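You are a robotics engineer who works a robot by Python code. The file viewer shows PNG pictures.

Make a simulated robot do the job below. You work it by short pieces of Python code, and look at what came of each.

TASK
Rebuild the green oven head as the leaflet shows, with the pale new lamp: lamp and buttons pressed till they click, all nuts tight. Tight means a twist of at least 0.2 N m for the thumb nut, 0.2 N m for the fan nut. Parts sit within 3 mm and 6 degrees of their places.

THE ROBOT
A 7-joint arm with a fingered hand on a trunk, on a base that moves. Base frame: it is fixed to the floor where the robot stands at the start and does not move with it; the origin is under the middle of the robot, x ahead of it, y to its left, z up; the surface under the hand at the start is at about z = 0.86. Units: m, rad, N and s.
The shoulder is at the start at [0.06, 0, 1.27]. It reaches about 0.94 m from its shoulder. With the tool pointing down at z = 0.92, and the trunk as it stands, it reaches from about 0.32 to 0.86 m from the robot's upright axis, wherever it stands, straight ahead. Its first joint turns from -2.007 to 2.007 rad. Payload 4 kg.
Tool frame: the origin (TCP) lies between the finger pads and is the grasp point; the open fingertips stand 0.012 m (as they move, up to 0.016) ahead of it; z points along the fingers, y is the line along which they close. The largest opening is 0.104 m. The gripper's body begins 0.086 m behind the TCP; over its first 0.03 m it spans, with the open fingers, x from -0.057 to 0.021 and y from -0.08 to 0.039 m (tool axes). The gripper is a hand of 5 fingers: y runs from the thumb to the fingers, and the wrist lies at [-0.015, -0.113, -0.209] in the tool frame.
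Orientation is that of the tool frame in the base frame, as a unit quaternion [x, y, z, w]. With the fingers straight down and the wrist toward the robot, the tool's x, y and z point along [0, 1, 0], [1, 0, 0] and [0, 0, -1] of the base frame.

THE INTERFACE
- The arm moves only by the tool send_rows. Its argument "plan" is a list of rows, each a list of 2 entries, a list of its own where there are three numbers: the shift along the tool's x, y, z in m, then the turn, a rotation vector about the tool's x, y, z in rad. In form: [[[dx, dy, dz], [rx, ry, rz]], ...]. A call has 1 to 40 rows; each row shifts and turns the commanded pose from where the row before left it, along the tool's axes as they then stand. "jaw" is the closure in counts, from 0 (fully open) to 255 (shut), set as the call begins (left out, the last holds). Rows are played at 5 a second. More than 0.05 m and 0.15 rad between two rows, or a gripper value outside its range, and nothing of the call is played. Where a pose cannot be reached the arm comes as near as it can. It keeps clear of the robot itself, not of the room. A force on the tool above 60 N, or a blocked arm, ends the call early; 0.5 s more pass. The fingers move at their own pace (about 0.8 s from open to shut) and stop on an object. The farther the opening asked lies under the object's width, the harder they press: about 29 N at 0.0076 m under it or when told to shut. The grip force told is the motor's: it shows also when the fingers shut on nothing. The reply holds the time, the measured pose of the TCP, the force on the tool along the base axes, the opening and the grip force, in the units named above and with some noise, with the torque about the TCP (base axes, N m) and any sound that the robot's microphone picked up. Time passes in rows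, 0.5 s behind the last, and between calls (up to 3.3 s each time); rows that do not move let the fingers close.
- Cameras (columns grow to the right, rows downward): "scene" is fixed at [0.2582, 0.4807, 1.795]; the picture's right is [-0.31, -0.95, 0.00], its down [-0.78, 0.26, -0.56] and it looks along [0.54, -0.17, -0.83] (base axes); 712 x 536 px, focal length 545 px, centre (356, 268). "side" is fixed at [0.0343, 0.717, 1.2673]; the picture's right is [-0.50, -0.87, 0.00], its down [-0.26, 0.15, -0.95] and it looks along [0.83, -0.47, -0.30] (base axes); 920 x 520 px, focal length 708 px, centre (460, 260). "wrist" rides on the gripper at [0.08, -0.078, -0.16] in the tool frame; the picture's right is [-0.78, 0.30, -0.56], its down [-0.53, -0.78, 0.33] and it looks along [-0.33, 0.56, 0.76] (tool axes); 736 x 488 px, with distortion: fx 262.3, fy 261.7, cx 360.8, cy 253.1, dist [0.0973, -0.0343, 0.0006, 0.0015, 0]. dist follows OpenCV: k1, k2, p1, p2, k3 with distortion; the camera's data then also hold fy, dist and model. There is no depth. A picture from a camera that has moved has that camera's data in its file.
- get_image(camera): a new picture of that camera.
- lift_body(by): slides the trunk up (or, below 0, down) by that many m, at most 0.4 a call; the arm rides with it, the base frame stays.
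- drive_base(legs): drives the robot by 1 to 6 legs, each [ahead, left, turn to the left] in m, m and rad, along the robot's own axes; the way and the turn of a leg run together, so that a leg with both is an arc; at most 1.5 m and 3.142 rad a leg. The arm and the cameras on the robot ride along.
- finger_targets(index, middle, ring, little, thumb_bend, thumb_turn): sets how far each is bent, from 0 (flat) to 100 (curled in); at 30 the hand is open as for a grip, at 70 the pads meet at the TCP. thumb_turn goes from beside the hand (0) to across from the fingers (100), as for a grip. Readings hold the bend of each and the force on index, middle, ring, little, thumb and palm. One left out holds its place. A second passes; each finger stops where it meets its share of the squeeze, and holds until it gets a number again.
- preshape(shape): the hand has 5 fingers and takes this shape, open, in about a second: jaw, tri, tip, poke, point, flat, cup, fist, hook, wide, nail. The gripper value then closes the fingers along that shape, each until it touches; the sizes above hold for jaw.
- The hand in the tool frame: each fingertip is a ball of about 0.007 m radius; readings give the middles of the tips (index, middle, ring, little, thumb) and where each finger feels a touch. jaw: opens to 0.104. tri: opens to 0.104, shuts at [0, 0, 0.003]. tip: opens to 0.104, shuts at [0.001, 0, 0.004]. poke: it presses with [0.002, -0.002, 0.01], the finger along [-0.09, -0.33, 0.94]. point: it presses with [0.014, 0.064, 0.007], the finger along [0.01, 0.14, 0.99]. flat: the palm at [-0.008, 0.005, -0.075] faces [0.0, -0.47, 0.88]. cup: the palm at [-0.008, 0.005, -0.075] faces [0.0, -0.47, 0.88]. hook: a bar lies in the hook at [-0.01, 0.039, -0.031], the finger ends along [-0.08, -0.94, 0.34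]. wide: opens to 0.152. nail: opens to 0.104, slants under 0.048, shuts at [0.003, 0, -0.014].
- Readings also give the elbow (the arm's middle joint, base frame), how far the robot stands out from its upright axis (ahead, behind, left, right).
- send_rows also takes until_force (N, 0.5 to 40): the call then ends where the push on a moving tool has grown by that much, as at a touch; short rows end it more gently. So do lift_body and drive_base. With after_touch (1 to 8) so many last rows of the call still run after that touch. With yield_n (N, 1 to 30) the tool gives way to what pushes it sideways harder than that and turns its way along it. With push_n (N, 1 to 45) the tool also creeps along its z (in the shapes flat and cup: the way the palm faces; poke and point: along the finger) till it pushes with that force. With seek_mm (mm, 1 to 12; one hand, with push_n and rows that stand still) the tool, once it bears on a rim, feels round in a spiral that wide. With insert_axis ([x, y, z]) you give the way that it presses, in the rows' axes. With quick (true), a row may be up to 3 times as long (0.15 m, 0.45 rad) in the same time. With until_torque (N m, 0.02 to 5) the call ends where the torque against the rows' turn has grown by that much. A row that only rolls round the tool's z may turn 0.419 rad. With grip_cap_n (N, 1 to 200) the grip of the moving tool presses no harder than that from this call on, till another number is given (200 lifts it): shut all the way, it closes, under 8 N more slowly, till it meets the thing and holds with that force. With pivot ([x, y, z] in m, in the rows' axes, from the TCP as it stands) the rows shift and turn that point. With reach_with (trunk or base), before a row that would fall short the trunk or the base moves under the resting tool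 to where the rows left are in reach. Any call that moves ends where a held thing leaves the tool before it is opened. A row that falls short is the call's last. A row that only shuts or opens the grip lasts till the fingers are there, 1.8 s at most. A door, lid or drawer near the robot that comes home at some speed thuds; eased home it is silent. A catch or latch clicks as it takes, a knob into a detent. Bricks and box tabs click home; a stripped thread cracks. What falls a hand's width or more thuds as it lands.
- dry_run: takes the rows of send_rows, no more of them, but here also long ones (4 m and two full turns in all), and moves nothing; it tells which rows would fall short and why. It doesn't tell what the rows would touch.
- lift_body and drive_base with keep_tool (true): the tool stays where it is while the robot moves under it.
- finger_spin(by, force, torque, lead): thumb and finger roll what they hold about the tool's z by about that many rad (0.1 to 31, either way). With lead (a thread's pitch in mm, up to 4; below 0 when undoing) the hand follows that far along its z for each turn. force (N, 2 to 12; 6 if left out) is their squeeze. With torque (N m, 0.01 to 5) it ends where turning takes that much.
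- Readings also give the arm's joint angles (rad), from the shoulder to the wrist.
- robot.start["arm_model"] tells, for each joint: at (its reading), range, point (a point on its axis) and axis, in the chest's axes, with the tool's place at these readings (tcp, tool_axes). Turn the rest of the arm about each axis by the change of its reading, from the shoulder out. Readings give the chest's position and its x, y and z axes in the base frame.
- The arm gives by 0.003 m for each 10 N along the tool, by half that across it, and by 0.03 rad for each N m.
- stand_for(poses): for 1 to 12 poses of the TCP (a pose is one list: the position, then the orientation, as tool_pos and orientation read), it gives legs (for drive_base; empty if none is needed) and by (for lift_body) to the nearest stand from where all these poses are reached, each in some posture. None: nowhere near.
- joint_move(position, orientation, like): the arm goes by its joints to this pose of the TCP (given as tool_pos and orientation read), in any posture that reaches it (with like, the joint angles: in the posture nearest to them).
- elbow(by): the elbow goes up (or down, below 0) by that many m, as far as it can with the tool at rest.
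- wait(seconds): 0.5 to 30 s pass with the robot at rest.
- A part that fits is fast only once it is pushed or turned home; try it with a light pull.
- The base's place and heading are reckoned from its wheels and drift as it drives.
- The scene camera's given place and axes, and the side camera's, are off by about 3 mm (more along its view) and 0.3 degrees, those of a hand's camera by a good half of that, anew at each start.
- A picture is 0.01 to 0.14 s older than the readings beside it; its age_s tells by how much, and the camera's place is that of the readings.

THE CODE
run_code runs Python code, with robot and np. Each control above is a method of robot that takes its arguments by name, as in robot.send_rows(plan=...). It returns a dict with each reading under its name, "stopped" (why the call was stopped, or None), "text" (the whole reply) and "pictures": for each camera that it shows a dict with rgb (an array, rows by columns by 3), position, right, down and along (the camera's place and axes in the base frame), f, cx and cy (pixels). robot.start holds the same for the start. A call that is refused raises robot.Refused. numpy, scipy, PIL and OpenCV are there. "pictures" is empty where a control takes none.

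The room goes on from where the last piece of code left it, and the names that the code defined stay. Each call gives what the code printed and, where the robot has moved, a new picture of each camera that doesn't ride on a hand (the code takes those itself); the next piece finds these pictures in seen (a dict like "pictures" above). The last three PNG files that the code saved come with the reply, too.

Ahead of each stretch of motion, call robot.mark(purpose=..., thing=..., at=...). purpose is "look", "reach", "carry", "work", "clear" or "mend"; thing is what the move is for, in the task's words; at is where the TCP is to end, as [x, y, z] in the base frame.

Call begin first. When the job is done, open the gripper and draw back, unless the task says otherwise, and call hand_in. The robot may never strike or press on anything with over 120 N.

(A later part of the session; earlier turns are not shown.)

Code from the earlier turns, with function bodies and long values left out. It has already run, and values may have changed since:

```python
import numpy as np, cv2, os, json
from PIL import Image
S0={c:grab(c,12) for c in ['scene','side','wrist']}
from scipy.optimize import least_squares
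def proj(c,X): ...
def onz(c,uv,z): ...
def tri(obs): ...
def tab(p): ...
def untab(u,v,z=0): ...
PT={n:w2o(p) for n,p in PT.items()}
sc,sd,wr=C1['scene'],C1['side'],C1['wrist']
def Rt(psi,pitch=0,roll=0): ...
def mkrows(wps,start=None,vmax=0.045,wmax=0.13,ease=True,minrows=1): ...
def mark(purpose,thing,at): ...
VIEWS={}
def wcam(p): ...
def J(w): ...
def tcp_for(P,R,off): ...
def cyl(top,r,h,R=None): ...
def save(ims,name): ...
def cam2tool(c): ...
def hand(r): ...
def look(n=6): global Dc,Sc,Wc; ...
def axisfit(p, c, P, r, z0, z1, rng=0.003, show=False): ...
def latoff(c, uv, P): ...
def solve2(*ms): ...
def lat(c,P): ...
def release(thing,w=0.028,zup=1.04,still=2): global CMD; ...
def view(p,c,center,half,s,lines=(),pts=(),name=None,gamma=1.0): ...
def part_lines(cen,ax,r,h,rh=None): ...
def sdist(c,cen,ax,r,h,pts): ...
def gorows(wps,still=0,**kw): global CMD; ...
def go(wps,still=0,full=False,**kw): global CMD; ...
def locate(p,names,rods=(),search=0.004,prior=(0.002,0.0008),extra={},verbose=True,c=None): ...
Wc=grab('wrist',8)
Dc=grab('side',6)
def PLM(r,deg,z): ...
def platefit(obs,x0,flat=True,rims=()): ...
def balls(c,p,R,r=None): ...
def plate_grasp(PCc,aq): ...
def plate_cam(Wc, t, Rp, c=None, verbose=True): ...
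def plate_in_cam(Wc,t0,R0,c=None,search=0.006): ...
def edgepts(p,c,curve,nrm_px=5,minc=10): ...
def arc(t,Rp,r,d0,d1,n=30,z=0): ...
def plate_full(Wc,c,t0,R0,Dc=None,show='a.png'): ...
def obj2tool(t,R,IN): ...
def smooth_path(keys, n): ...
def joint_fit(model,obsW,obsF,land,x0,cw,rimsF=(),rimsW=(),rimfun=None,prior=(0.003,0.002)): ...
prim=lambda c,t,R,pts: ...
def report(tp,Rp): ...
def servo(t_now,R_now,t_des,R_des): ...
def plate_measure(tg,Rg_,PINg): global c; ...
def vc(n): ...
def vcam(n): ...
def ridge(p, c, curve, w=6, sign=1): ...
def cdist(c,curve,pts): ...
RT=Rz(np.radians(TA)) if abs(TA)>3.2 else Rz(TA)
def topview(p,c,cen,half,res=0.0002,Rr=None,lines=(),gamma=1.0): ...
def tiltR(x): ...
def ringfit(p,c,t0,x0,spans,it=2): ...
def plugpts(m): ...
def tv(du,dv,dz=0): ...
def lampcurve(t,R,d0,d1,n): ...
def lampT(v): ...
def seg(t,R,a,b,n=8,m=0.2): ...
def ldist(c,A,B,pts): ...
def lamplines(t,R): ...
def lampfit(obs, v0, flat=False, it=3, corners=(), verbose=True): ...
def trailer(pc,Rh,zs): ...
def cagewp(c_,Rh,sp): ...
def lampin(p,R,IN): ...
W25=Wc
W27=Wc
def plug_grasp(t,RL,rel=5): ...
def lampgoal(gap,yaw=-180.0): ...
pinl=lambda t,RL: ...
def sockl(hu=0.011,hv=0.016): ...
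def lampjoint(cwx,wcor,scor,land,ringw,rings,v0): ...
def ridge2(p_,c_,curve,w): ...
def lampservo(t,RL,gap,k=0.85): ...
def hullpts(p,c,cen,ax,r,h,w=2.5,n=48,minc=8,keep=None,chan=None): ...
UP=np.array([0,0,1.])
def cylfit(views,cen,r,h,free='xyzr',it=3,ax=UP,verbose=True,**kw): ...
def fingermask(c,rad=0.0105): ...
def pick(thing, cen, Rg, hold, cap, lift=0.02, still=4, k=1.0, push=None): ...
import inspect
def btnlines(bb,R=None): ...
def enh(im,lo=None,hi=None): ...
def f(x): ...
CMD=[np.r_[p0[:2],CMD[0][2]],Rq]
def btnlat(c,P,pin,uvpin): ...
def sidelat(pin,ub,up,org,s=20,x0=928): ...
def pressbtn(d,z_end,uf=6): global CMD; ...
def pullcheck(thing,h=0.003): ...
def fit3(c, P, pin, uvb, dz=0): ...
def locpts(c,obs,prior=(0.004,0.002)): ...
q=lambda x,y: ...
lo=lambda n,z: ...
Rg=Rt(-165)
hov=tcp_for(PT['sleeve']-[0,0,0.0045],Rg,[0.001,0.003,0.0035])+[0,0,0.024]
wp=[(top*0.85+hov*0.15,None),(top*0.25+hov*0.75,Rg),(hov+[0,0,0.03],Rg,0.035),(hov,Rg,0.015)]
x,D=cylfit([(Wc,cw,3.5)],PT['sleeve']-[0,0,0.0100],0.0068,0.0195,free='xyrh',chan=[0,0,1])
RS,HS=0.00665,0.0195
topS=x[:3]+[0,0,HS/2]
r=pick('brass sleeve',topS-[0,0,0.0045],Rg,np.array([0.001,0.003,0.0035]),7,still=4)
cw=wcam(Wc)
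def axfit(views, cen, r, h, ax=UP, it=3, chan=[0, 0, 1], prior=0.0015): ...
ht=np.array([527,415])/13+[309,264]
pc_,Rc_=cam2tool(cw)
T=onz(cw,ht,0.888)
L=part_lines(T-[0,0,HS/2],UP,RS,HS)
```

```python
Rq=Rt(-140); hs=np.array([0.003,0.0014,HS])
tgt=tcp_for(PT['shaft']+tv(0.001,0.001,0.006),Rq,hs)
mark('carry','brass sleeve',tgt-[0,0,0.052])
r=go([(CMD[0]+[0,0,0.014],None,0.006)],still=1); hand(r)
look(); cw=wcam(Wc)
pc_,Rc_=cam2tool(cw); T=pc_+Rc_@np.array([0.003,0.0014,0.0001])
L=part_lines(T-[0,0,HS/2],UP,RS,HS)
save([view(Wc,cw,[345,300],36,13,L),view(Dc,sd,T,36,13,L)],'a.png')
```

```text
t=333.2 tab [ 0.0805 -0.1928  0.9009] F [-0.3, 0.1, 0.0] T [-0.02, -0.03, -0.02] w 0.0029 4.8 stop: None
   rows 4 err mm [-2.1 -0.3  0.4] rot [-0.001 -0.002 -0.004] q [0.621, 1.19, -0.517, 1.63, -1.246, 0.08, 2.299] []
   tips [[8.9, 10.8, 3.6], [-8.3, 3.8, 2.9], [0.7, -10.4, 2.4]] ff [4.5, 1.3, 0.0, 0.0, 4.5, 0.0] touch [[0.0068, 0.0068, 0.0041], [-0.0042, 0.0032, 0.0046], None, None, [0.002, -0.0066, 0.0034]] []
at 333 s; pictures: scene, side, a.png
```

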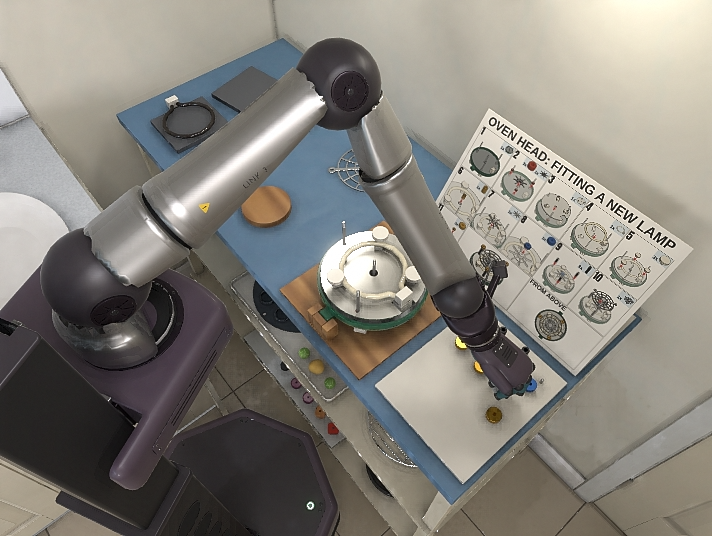

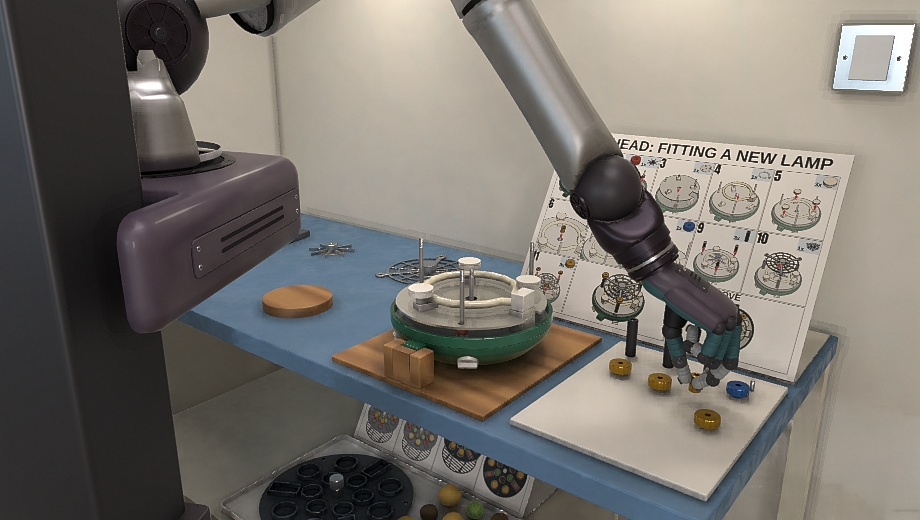

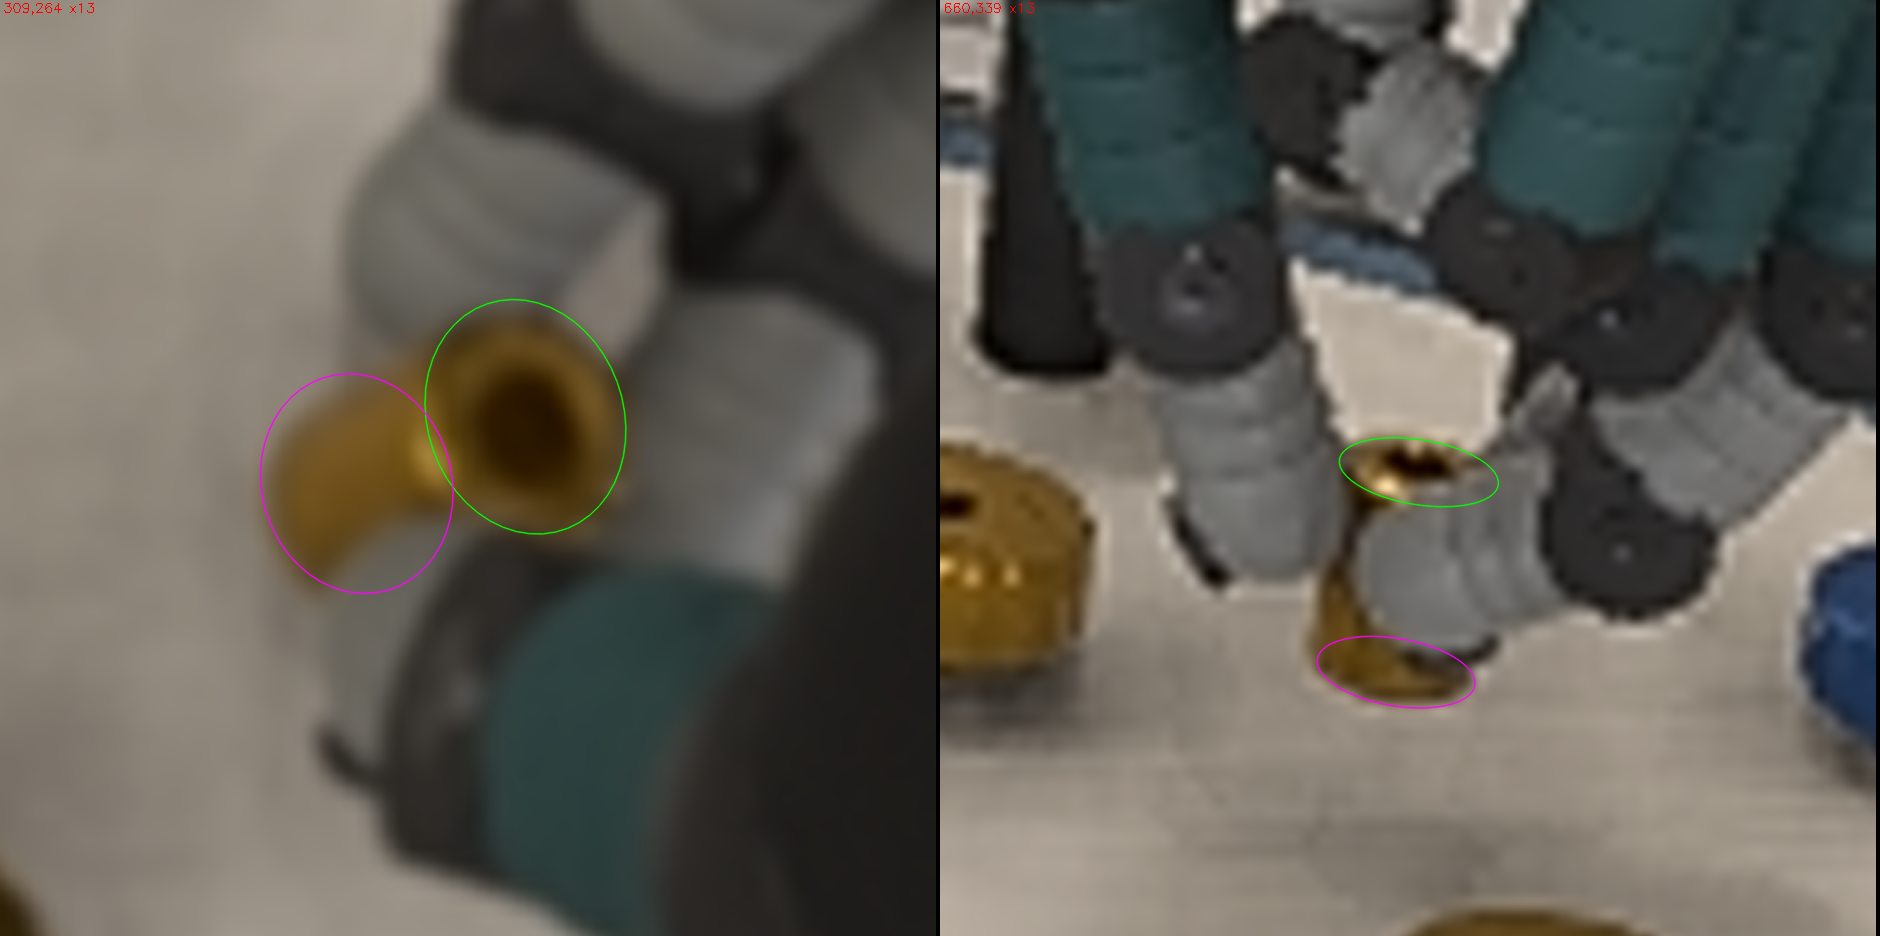

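```python
Rq=Rt(-132); hs=np.array([0.003,0.001,HS])
tgt=tcp_for(PT['shaft']+tv(0.001,0.001,0.006),Rq,hs); p0=CMD[0].copy()
wp=[(p0+[0,0,0.02],None,0.02),((p0*0.88+tgt*0.12)*[1,1,0]+[0,0,0.985],None),((p0*0.45+tgt*0.55)*[1,1,0]+[0,0,1.05],Rt(-145)),((p0*0.05+tgt*0.95)*[1,1,0]+[0,0,1.045],Rq),(tgt+[0,0,0.012],Rq,0.02),(tgt,Rq,0.005)]
print([tab(w[0]) for w in wp]); t=robot.dry_run(plan=mkrows(wp,vmax=0.035)[0])['text']; print(t)
if t.startswith('every'):
    r=go(wp,vmax=0.035,still=2); hand(r)
look(); cw=wcam(Wc)
save([enh(view(Wc,cw,[335,300],36,13),20,230),enh(view(Dc,sd,PT['shaft']+[0,0,0.010],22,20),20,230)],'a.png')
Image.fromarray(Wc['rgb']).save('c.png'); print(proj(sd,PT['shaft']+[0,0,0.010])-22)
```

```text
[array([ 0.0826, -0.1933,  0.9205]), array([ 0.1176, -0.1883,  0.985 ]), array([ 0.243 , -0.1705,  1.05  ]), array([ 0.3596, -0.154 ,  1.045 ]), array([ 0.3742, -0.1519,  1.0164]), array([ 0.3742, -0.1519,  1.0044])]
every row is in reach
fingertips at the last pose, as now bent (base frame): [[0.799, 0.256, 1.001], [0.785, 0.269, 1.002], [0.772, 0.282, 1.069], [0.763, 0.288, 1.074], [0.798, 0.28, 1.002]]
t=337.9 tab [ 0.3721 -0.1524  1.006 ] F [-0.8, -0.6, 0.2] T [-0.03, -0.01, -0.03] w 0.002 4.7 stop: None
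   rows 16 err mm [-1.8 -1.2  1.6] rot [-0.004  0.001 -0.006] q [0.213, 0.653, -0.213, 2.227, -1.99, 0.394, 2.82] []
   tips [[9.4, 11.6, 4.6], [-8.4, 4.8, 3.8], [0.7, -10.4, 2.8]] ff [4.9, 0.8, 0.1, 0.0, 4.5, 0.0] touch [[0.0081, 0.0063, 0.0043], [-0.0033, 0.0038, 0.0048], None, None, [0.0017, -0.0061, 0.004]] []
[449.5483 239.0759]
at 338 s; pictures: scene, side, a.png, c.png
```

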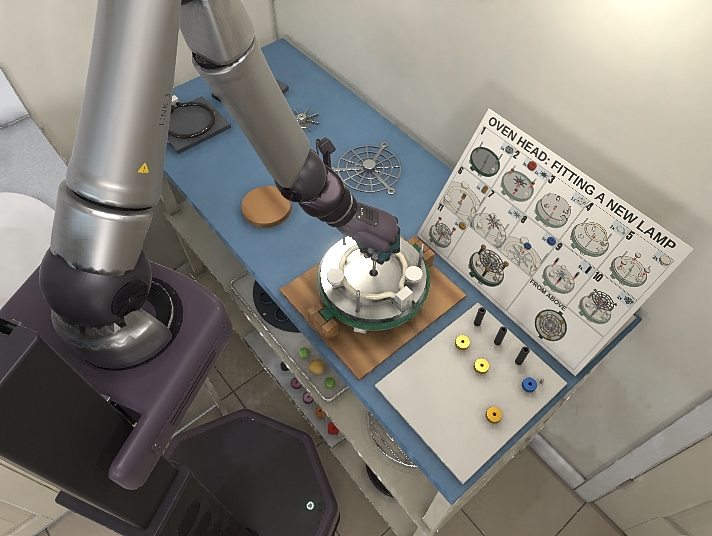

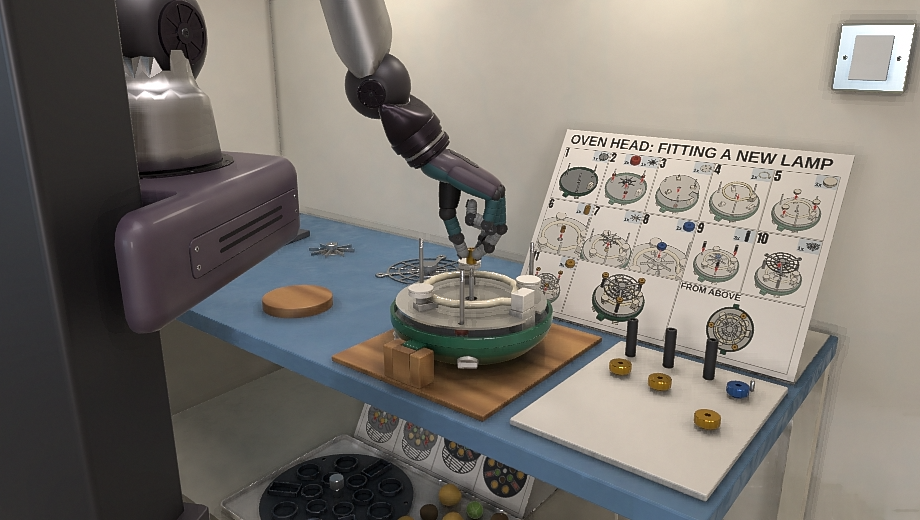

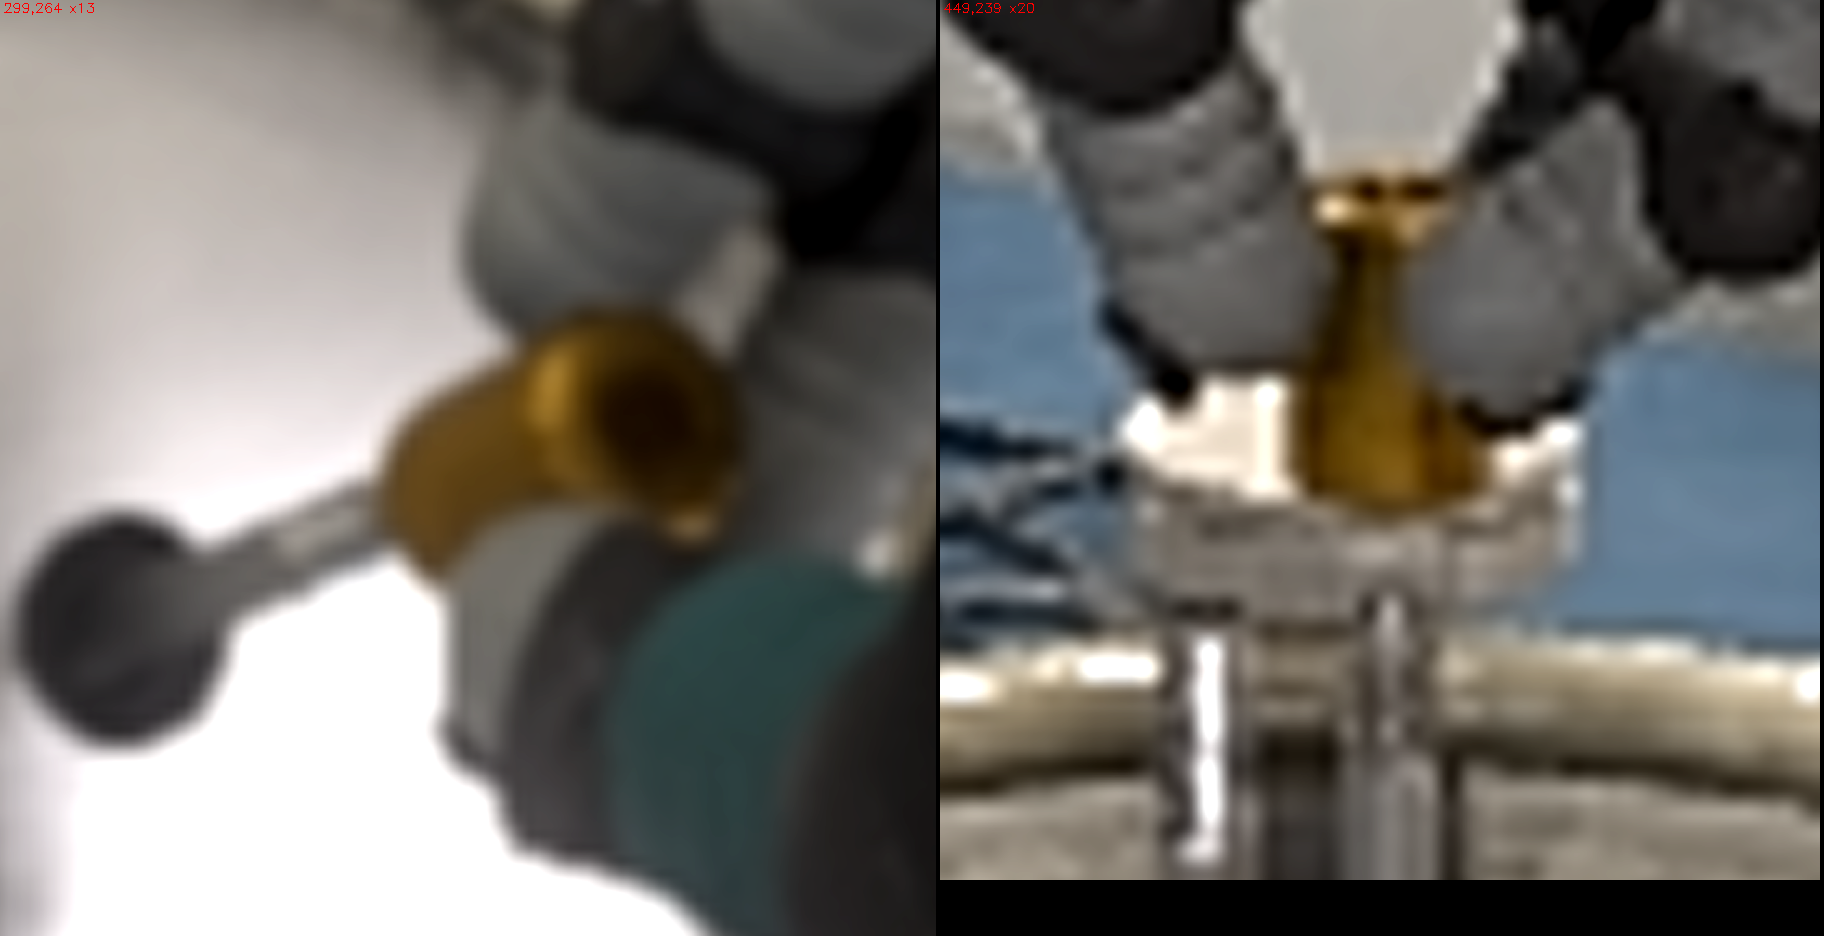

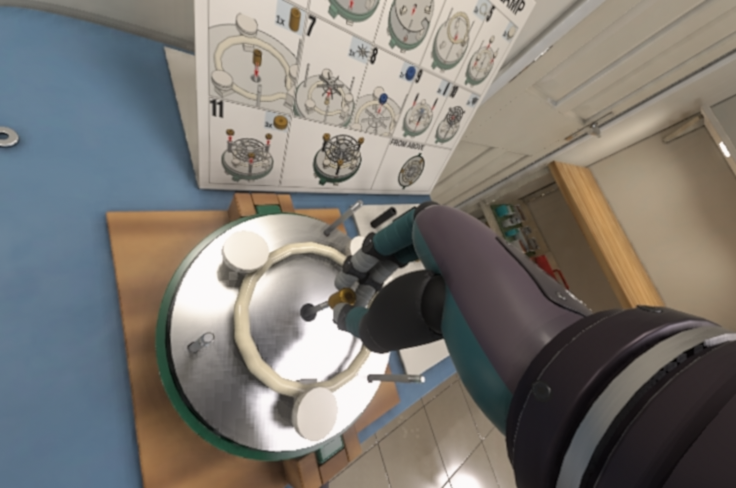

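```python
c2,o=locate(Wc,['sC'],rods=[('sA',0.945,0.985),('sB',0.945,0.985),('sC',0.95,0.985),('shaft',0.955,0.975)],c=cw)
q=lambda x,y: np.array([x,y])/13+[299,264]
for c in (cw,c2):
    sh=axisfit(Wc,c,PT['shaft'],0.0028,0.955,0.975,0.004); print('shaft',sh[0],sh[2],'top hole',latoff(c,q(650,420),PT['shaft']))
    pc_,Rc_=cam2tool(c); g=pc_+Rc_@np.array([0.003,0.001,HS/2])
    Pp=hullpts(Wc,c,g,UP,RS,HS,w=3,chan=[1,0,-1]); Q=(Pp-[299,264])*13
    Pp=Pp[(Q[:,0]<530)&(Q[:,1]<575)&(Q[:,1]>350)]
    def f(y): 
        a=np.array([y[3],y[4],1]); a/=np.linalg.norm(a); return np.r_[sdist(c,y[:3],a,RS,HS,Pp),(proj(c,y[:3]+a*HS/2)-q(650,420))*2,(y[2]-0.9962)/0.001,y[3:]/0.05]
    s=least_squares(f,np.r_[g,0,0],x_scale=[1e-3]*3+[0.05]*2); y=s.x; a=np.array([y[3],y[4],1]); foot=y[:3]-a*HS/2; l=lat(c,PT['shaft'])
    print(len(Pp),tab(y[:3]),np.degrees(RT.T@a)[:2],'foot lat',(foot-PT['shaft'])@l-sh[0],'top lat',(y[:3]+a*HS/2-PT['shaft'])@l-sh[0],tab(l+untab(0,0,0)))
view(Wc,c2,[335,300],36,13,part_lines(y[:3],a,RS,HS)+cyl(PT['shaft'],0.0028,0.042),pts=Pp,name='a.png');
```

```text
cam corr [-0.0011  0.0011  0.0048  0.0004 -0.0014 -0.0001] {'sC': [-0.0, -0.1]} [('sA', np.float64(0.5), np.float64(3.0)), ('sB', np.float64(-0.13), np.float64(3.0)), ('sC', np.float64(0.08), np.float64(2.8)), ('shaft', np.float64(-0.24), np.float64(2.65))]
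shaft 0.0010499999999999694 0.002650000000000001 top hole (np.float64(0.0017240215506915907), np.float64(1.006017806924195))
15 [ 0.3744 -0.1535  0.9962] [ 0.5903 -2.1557] foot lat 0.0015238983392446654 top lat 0.0007744072139827297 [-0.0955  0.9954  0.    ]
shaft -0.0002500000000000228 0.002650000000000001 top hole (np.float64(0.0005178850600258966), np.float64(1.0063201491758318))
15 [ 0.3743 -0.1546  0.9962] [ 0.3924 -2.5188] foot lat 0.0017406660772435688 top lat 0.0008753027055413492 [-0.0829  0.9966  0.    ]
at 338 s; pictures: a.png
```

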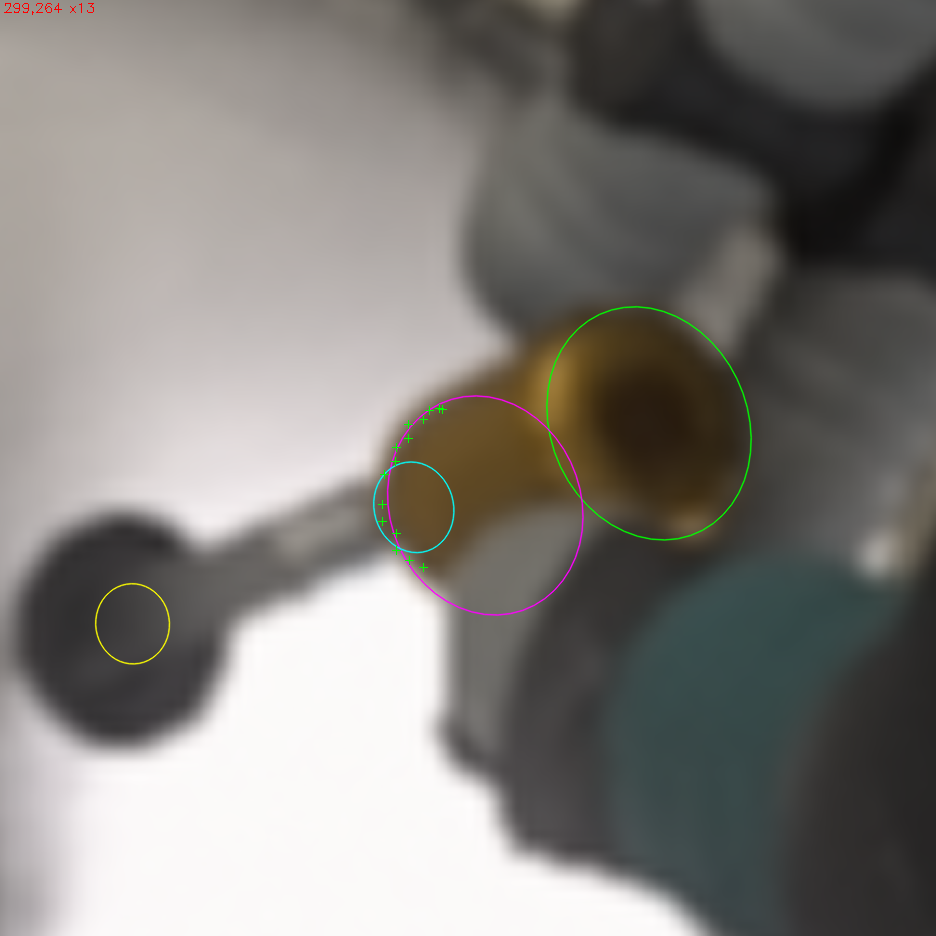

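```python
d=solve2((0.0010,l),(0.0,lat(sd,PT['shaft'])))
tgt=CMD[0]-0.85*d+[0,0,-0.0055]
r=gorows([(CMD[0]-0.6*d+[0,0,-0.003],None),(tgt,None)],still=2); hand(r)
look(); cw=wcam(Wc)
save([enh(view(Wc,cw,[335,300],36,13),20,230),enh(view(Dc,sd,PT['shaft']+[0,0,0.010],22,20),20,230)],'a.png')
sh=axisfit(Wc,cw,PT['shaft'],0.0028,0.955,0.972,0.004); print('shaft',sh[0],sh[2],'top hole',latoff(cw,q(650,420),PT['shaft']))
```

```text
t=338.7 tab [ 0.3728 -0.1536  1.0013] F [-0.6, 0.5, 0.0] T [0.05, 0.03, 0.01] w 0.002 4.7 stop: None
   err mm [-1.6 -1.6  2.4] rot [-0.004  0.001 -0.006] q [0.25, 0.668, -0.169, 2.22, -1.998, 0.421, 2.824] []
   tips [[9.4, 11.6, 4.6], [-8.4, 4.8, 3.8], [0.7, -10.4, 2.8]] ff [4.9, 0.8, 0.0, 0.1, 4.5, 0.1] touch [[0.0085, 0.0058, 0.0042], [-0.0037, 0.0039, 0.0041], None, None, [0.0027, -0.0059, 0.0042]] []
shaft -2.42861286636753e-17 0.0028000000000000013 top hole (np.float64(-0.0008008306419705052), np.float64(0.9986226813636008))
at 339 s; pictures: scene, side, a.png
```

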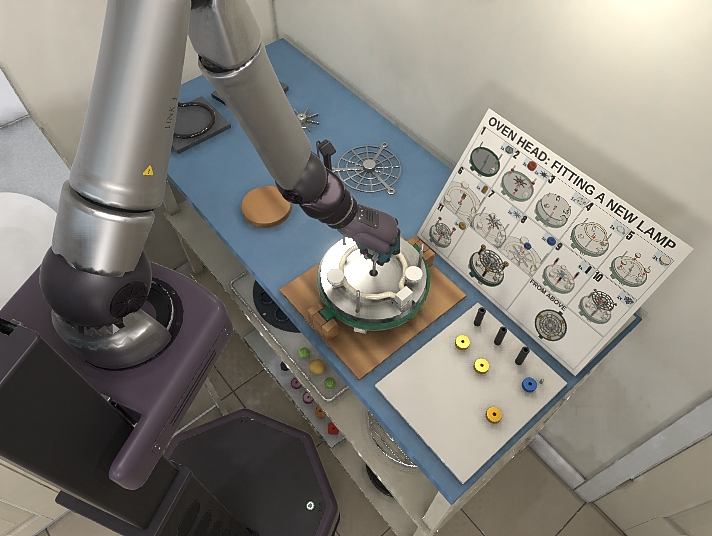

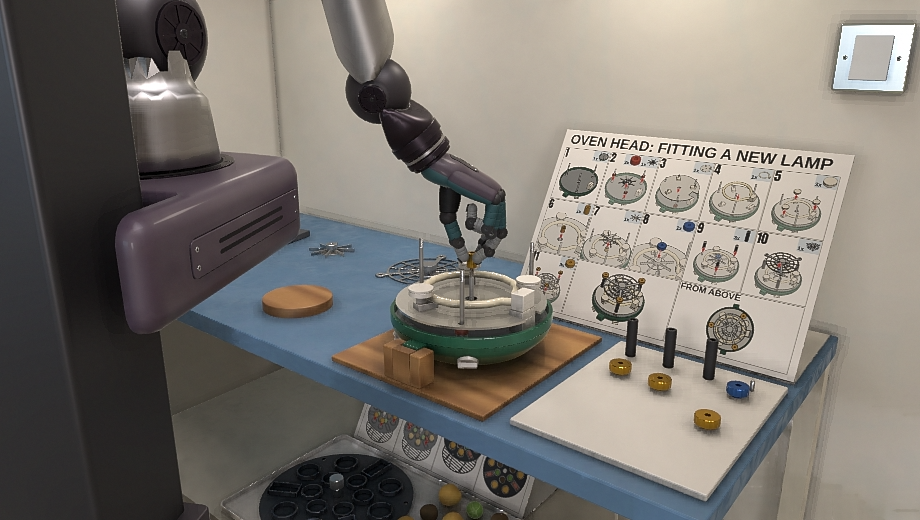

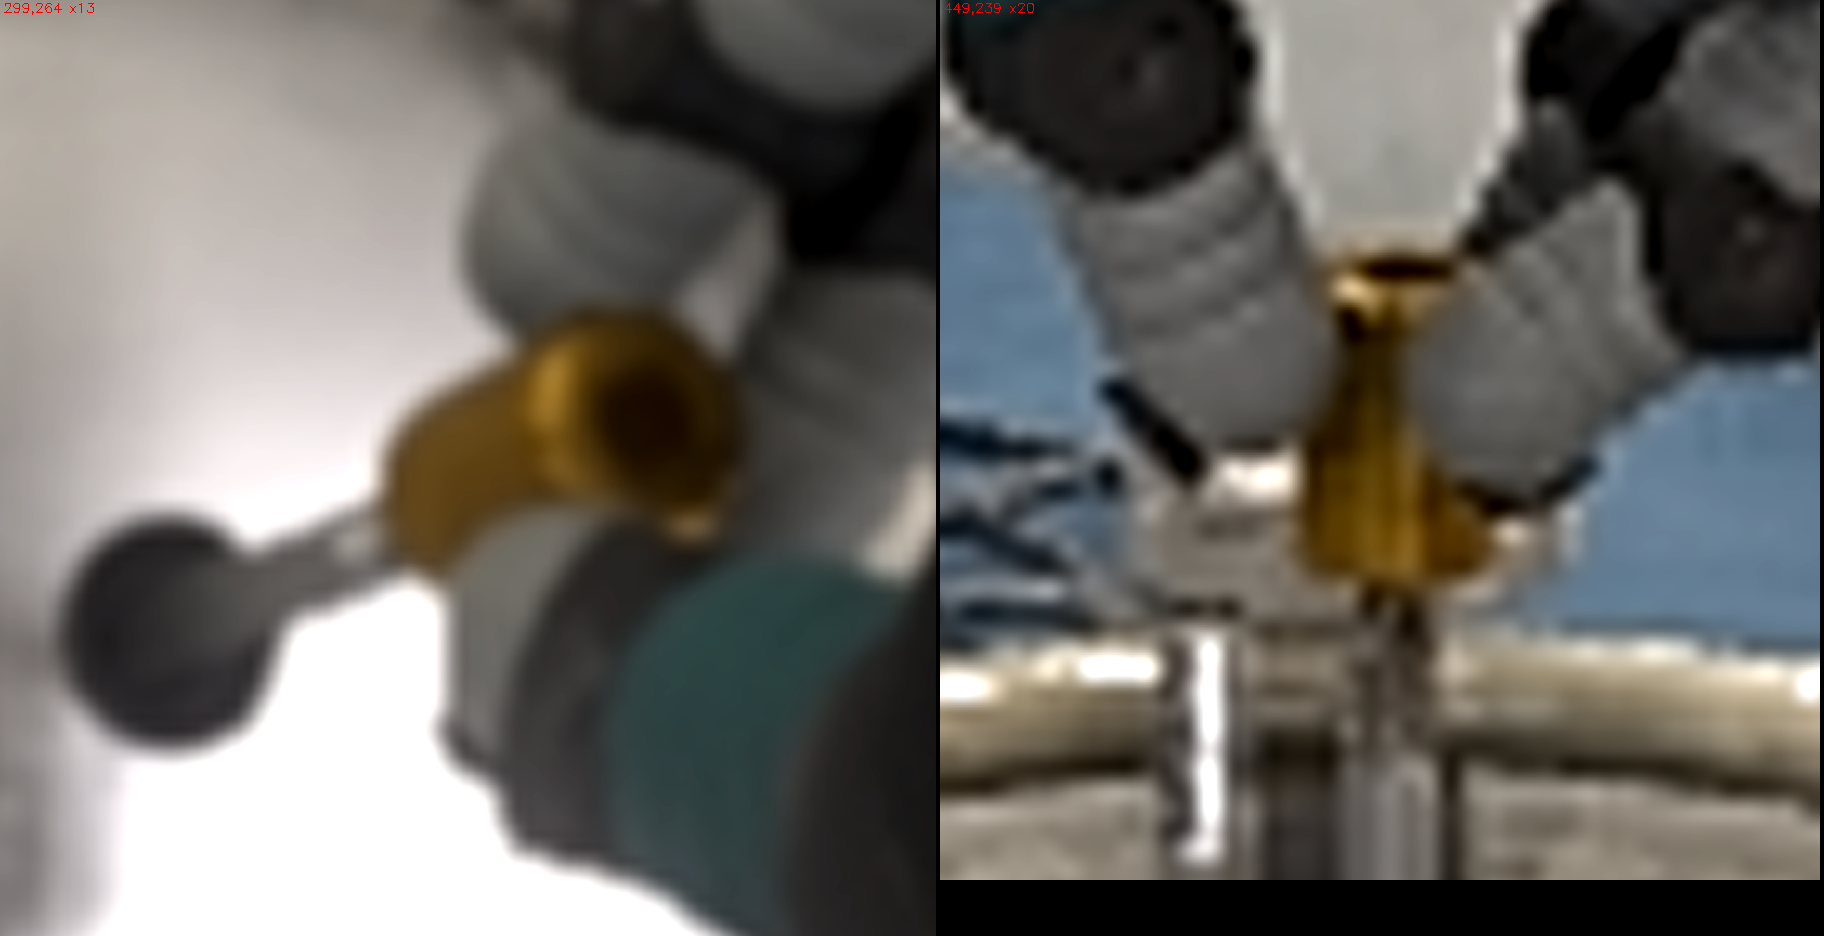

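```python
def slide(thing,d,zs,uf=2.5):
    global CMD
    p0=CMD[0]-d; Rk=CMD[1]
    mark('carry',thing,p0-[0,0,zs[-1]-0.002])
    r=gorows([(p0-[0,0,z],None) for z in zs],until_force=uf); hand(r)
    if r['stopped']: CMD=[np.r_[p0[:2],CMD[0][2]-0.001],Rk]
    return r
def steps(*segs):
    zs=[0]
    for end,s in segs:
        n=max(1,int(round((end-zs[-1])/s))); z0=zs[-1]; zs+=[z0+(end-z0)*(i+1)/n for i in range(n)]
    return zs[1:]
r=slide('brass sleeve',tv(-0.0001,-0.0004,0),steps((0.005,0.0012),(0.018,0.002),(0.046,0.004),(0.052,0.0012)))
look(); cw=wcam(Wc)
save([enh(view(Wc,cw,[335,300],36,13),20,230),enh(view(Dc,sd,[471,284],30,15),20,230)],'a.png')
```

```text
t=343.4 tab [ 0.3742 -0.1526  0.9511] F [0.3, 0.5, 0.3] T [0.01, 0.02, 0.03] w 0.002 5.2 stop: stopped in row 21: the force on the tool changed by as much as was asked; the commanded pose now lies on the row's line, as far along as the tool got
   err mm [-0.6 -0.5  4.2] rot [-0.004  0.001 -0.006] q [0.562, 0.836, 0.171, 2.18, -2.128, 0.668, 2.845] []
   tips [[9.4, 11.6, 4.6], [-7.7, 4.8, 2.3], [0.7, -10.4, 2.8]] ff [4.6, 1.0, 0.0, 0.0, 5.0, 0.1] touch [[0.0078, 0.0063, 0.0045], [-0.0026, 0.0031, 0.004], None, None, [0.0017, -0.0062, 0.003]] []
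at 343 s; pictures: scene, side, a.png
```

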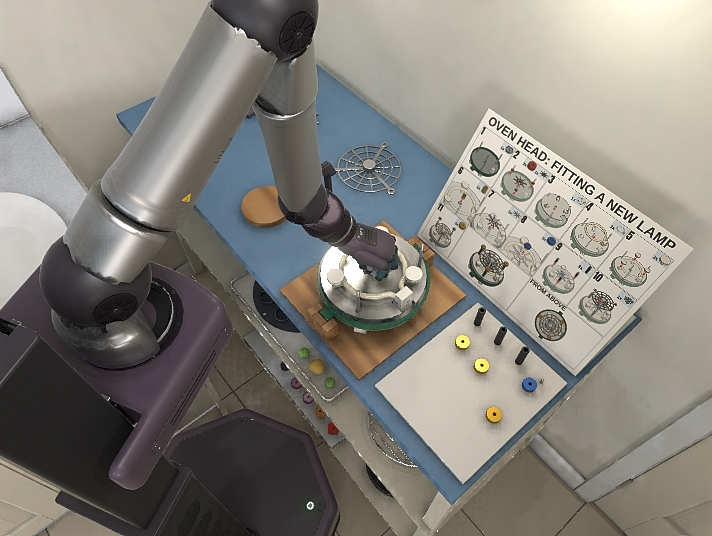

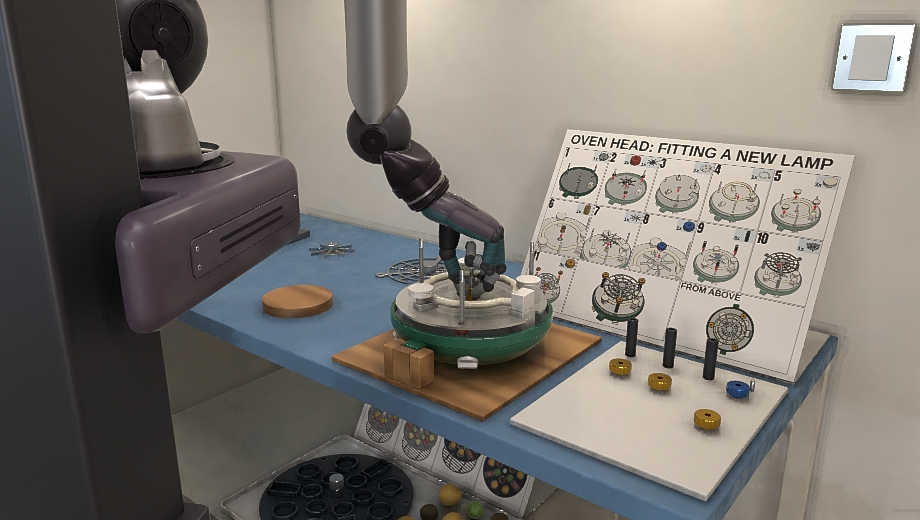

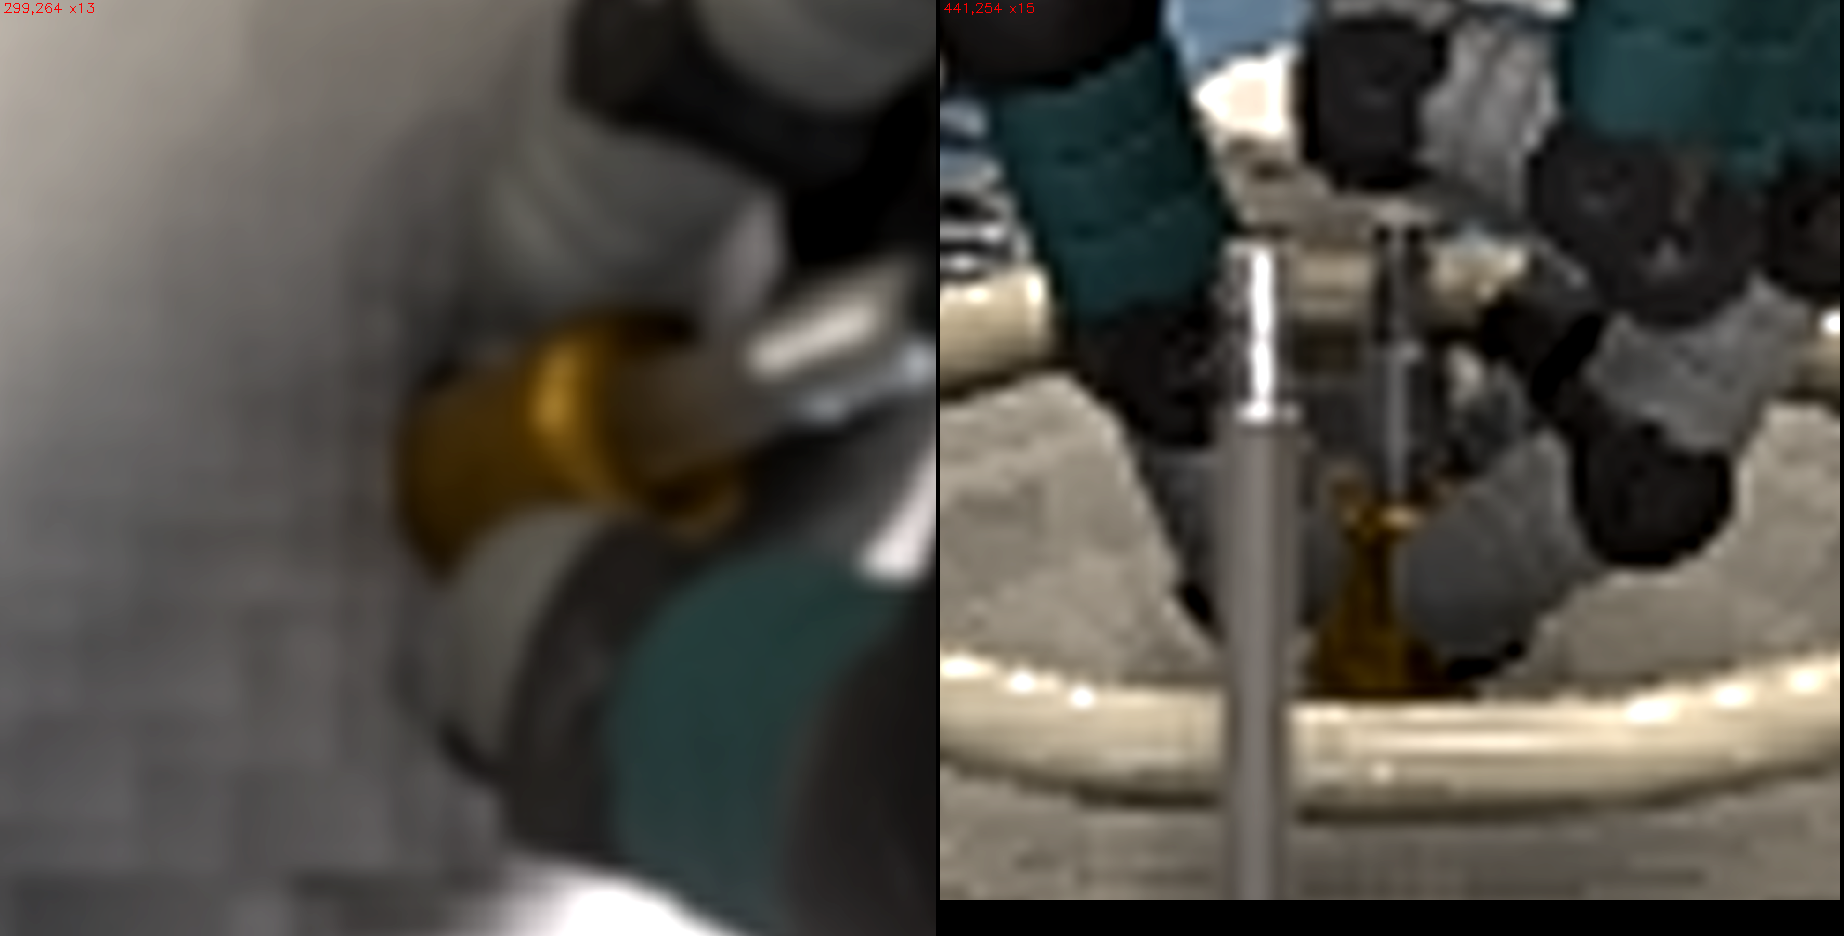

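```python
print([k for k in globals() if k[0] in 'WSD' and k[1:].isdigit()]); print(list(VIEWS) if isinstance(VIEWS,dict) else len(VIEWS))
ims=[]
for n in ['W25','W27']:
    p=globals()[n]; c=wcam(p); print(n,tab(c['t']))
    ims.append(view(p,c,PT['sfan'],50,7))
save(ims,'a.png')
save([view(Dc,sd,PT['sfan'],(35,22),14),view(S0,sc,PT['sfan'],28,14)],'b.png')
view(Wc,cw,[340,95],(190,95),5,name='c.png');
```

```text
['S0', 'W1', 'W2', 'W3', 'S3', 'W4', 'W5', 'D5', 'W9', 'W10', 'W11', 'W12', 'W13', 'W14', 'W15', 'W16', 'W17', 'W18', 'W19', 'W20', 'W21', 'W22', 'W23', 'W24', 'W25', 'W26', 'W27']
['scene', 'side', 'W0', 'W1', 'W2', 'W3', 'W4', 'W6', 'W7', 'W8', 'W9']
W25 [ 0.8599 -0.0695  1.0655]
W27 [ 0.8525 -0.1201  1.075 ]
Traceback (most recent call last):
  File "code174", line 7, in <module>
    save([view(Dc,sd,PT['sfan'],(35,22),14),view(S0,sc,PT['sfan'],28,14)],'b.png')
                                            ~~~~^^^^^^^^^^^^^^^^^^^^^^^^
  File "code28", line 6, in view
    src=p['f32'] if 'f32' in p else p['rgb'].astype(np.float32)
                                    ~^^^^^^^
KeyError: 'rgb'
at 343 s; pictures: a.png
```

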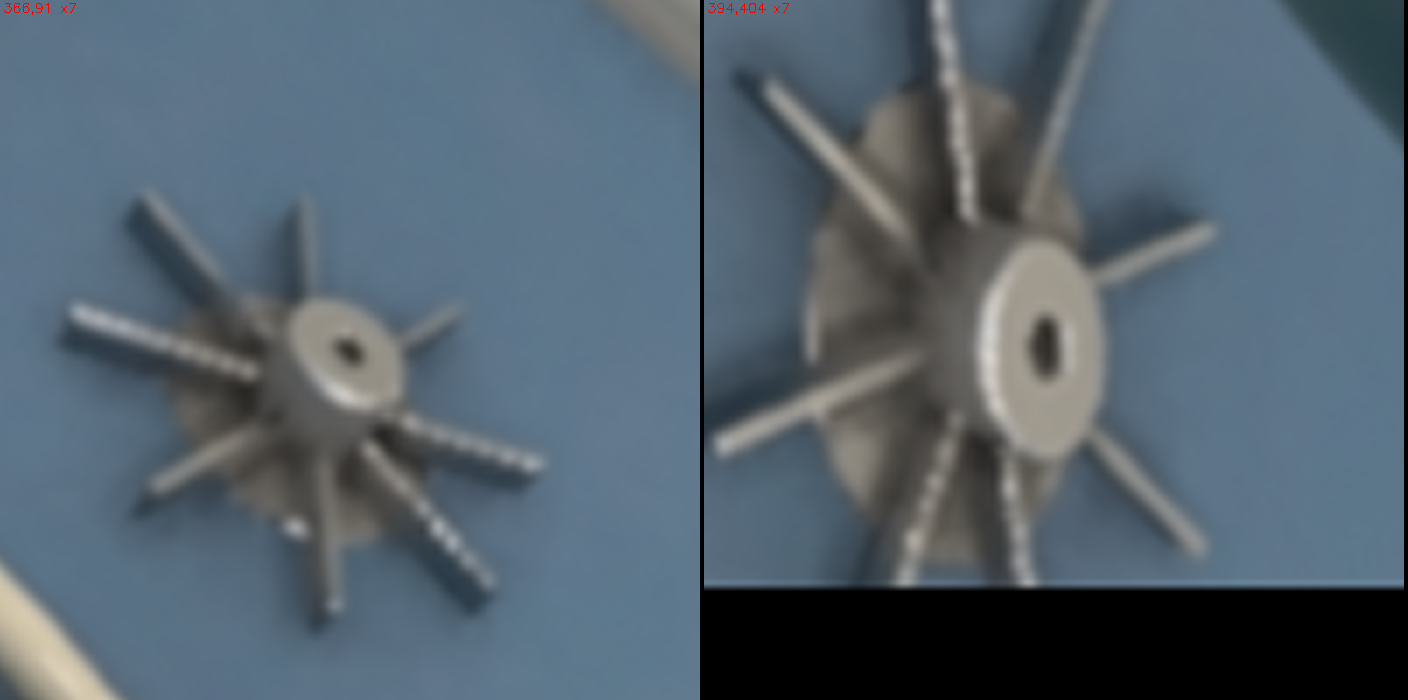

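```python
c25,c27=wcam(W25),wcam(W27)
o25=np.floor(proj(c25,PT['sfan'])-50); o27=np.floor(proj(c27,PT['sfan'])-50); print(o25,o27)
a=lambda x,y: np.array([x,y])/7+o25; b=lambda x,y: np.array([x-704,y])/7+o27
print(S0.keys())
ims=[view(Dc,sd,PT['sfan'],(35,22),14),view(S0['scene'],sc,PT['sfan'],28,14)]
save(ims,'b.png'); print(np.floor(proj(sd,PT['sfan'])-[35,22]),np.floor(proj(sc,PT['sfan'])-28))
T=tri([c25,c27],[a(349,351),b(1046,349)]) if len(inspect.signature(tri).parameters)>1 else tri([(c25,a(349,351)),(c27,b(1046,349))]); print(T)
save([topview(W25,c25,PT['sfan']*[1,1,0]+[0,0,0.866],0.06,0.00015),topview(W27,c27,PT['sfan']*[1,1,0]+[0,0,0.866],0.06,0.00015)],'a.png')
```

```text
[366.  91.] [394. 404.]
dict_keys(['scene', 'side', 'wrist'])
[296. 221.] [273.  88.]
[1.3377 0.2747 0.8769]
at 343 s; pictures: b.png, a.png
```

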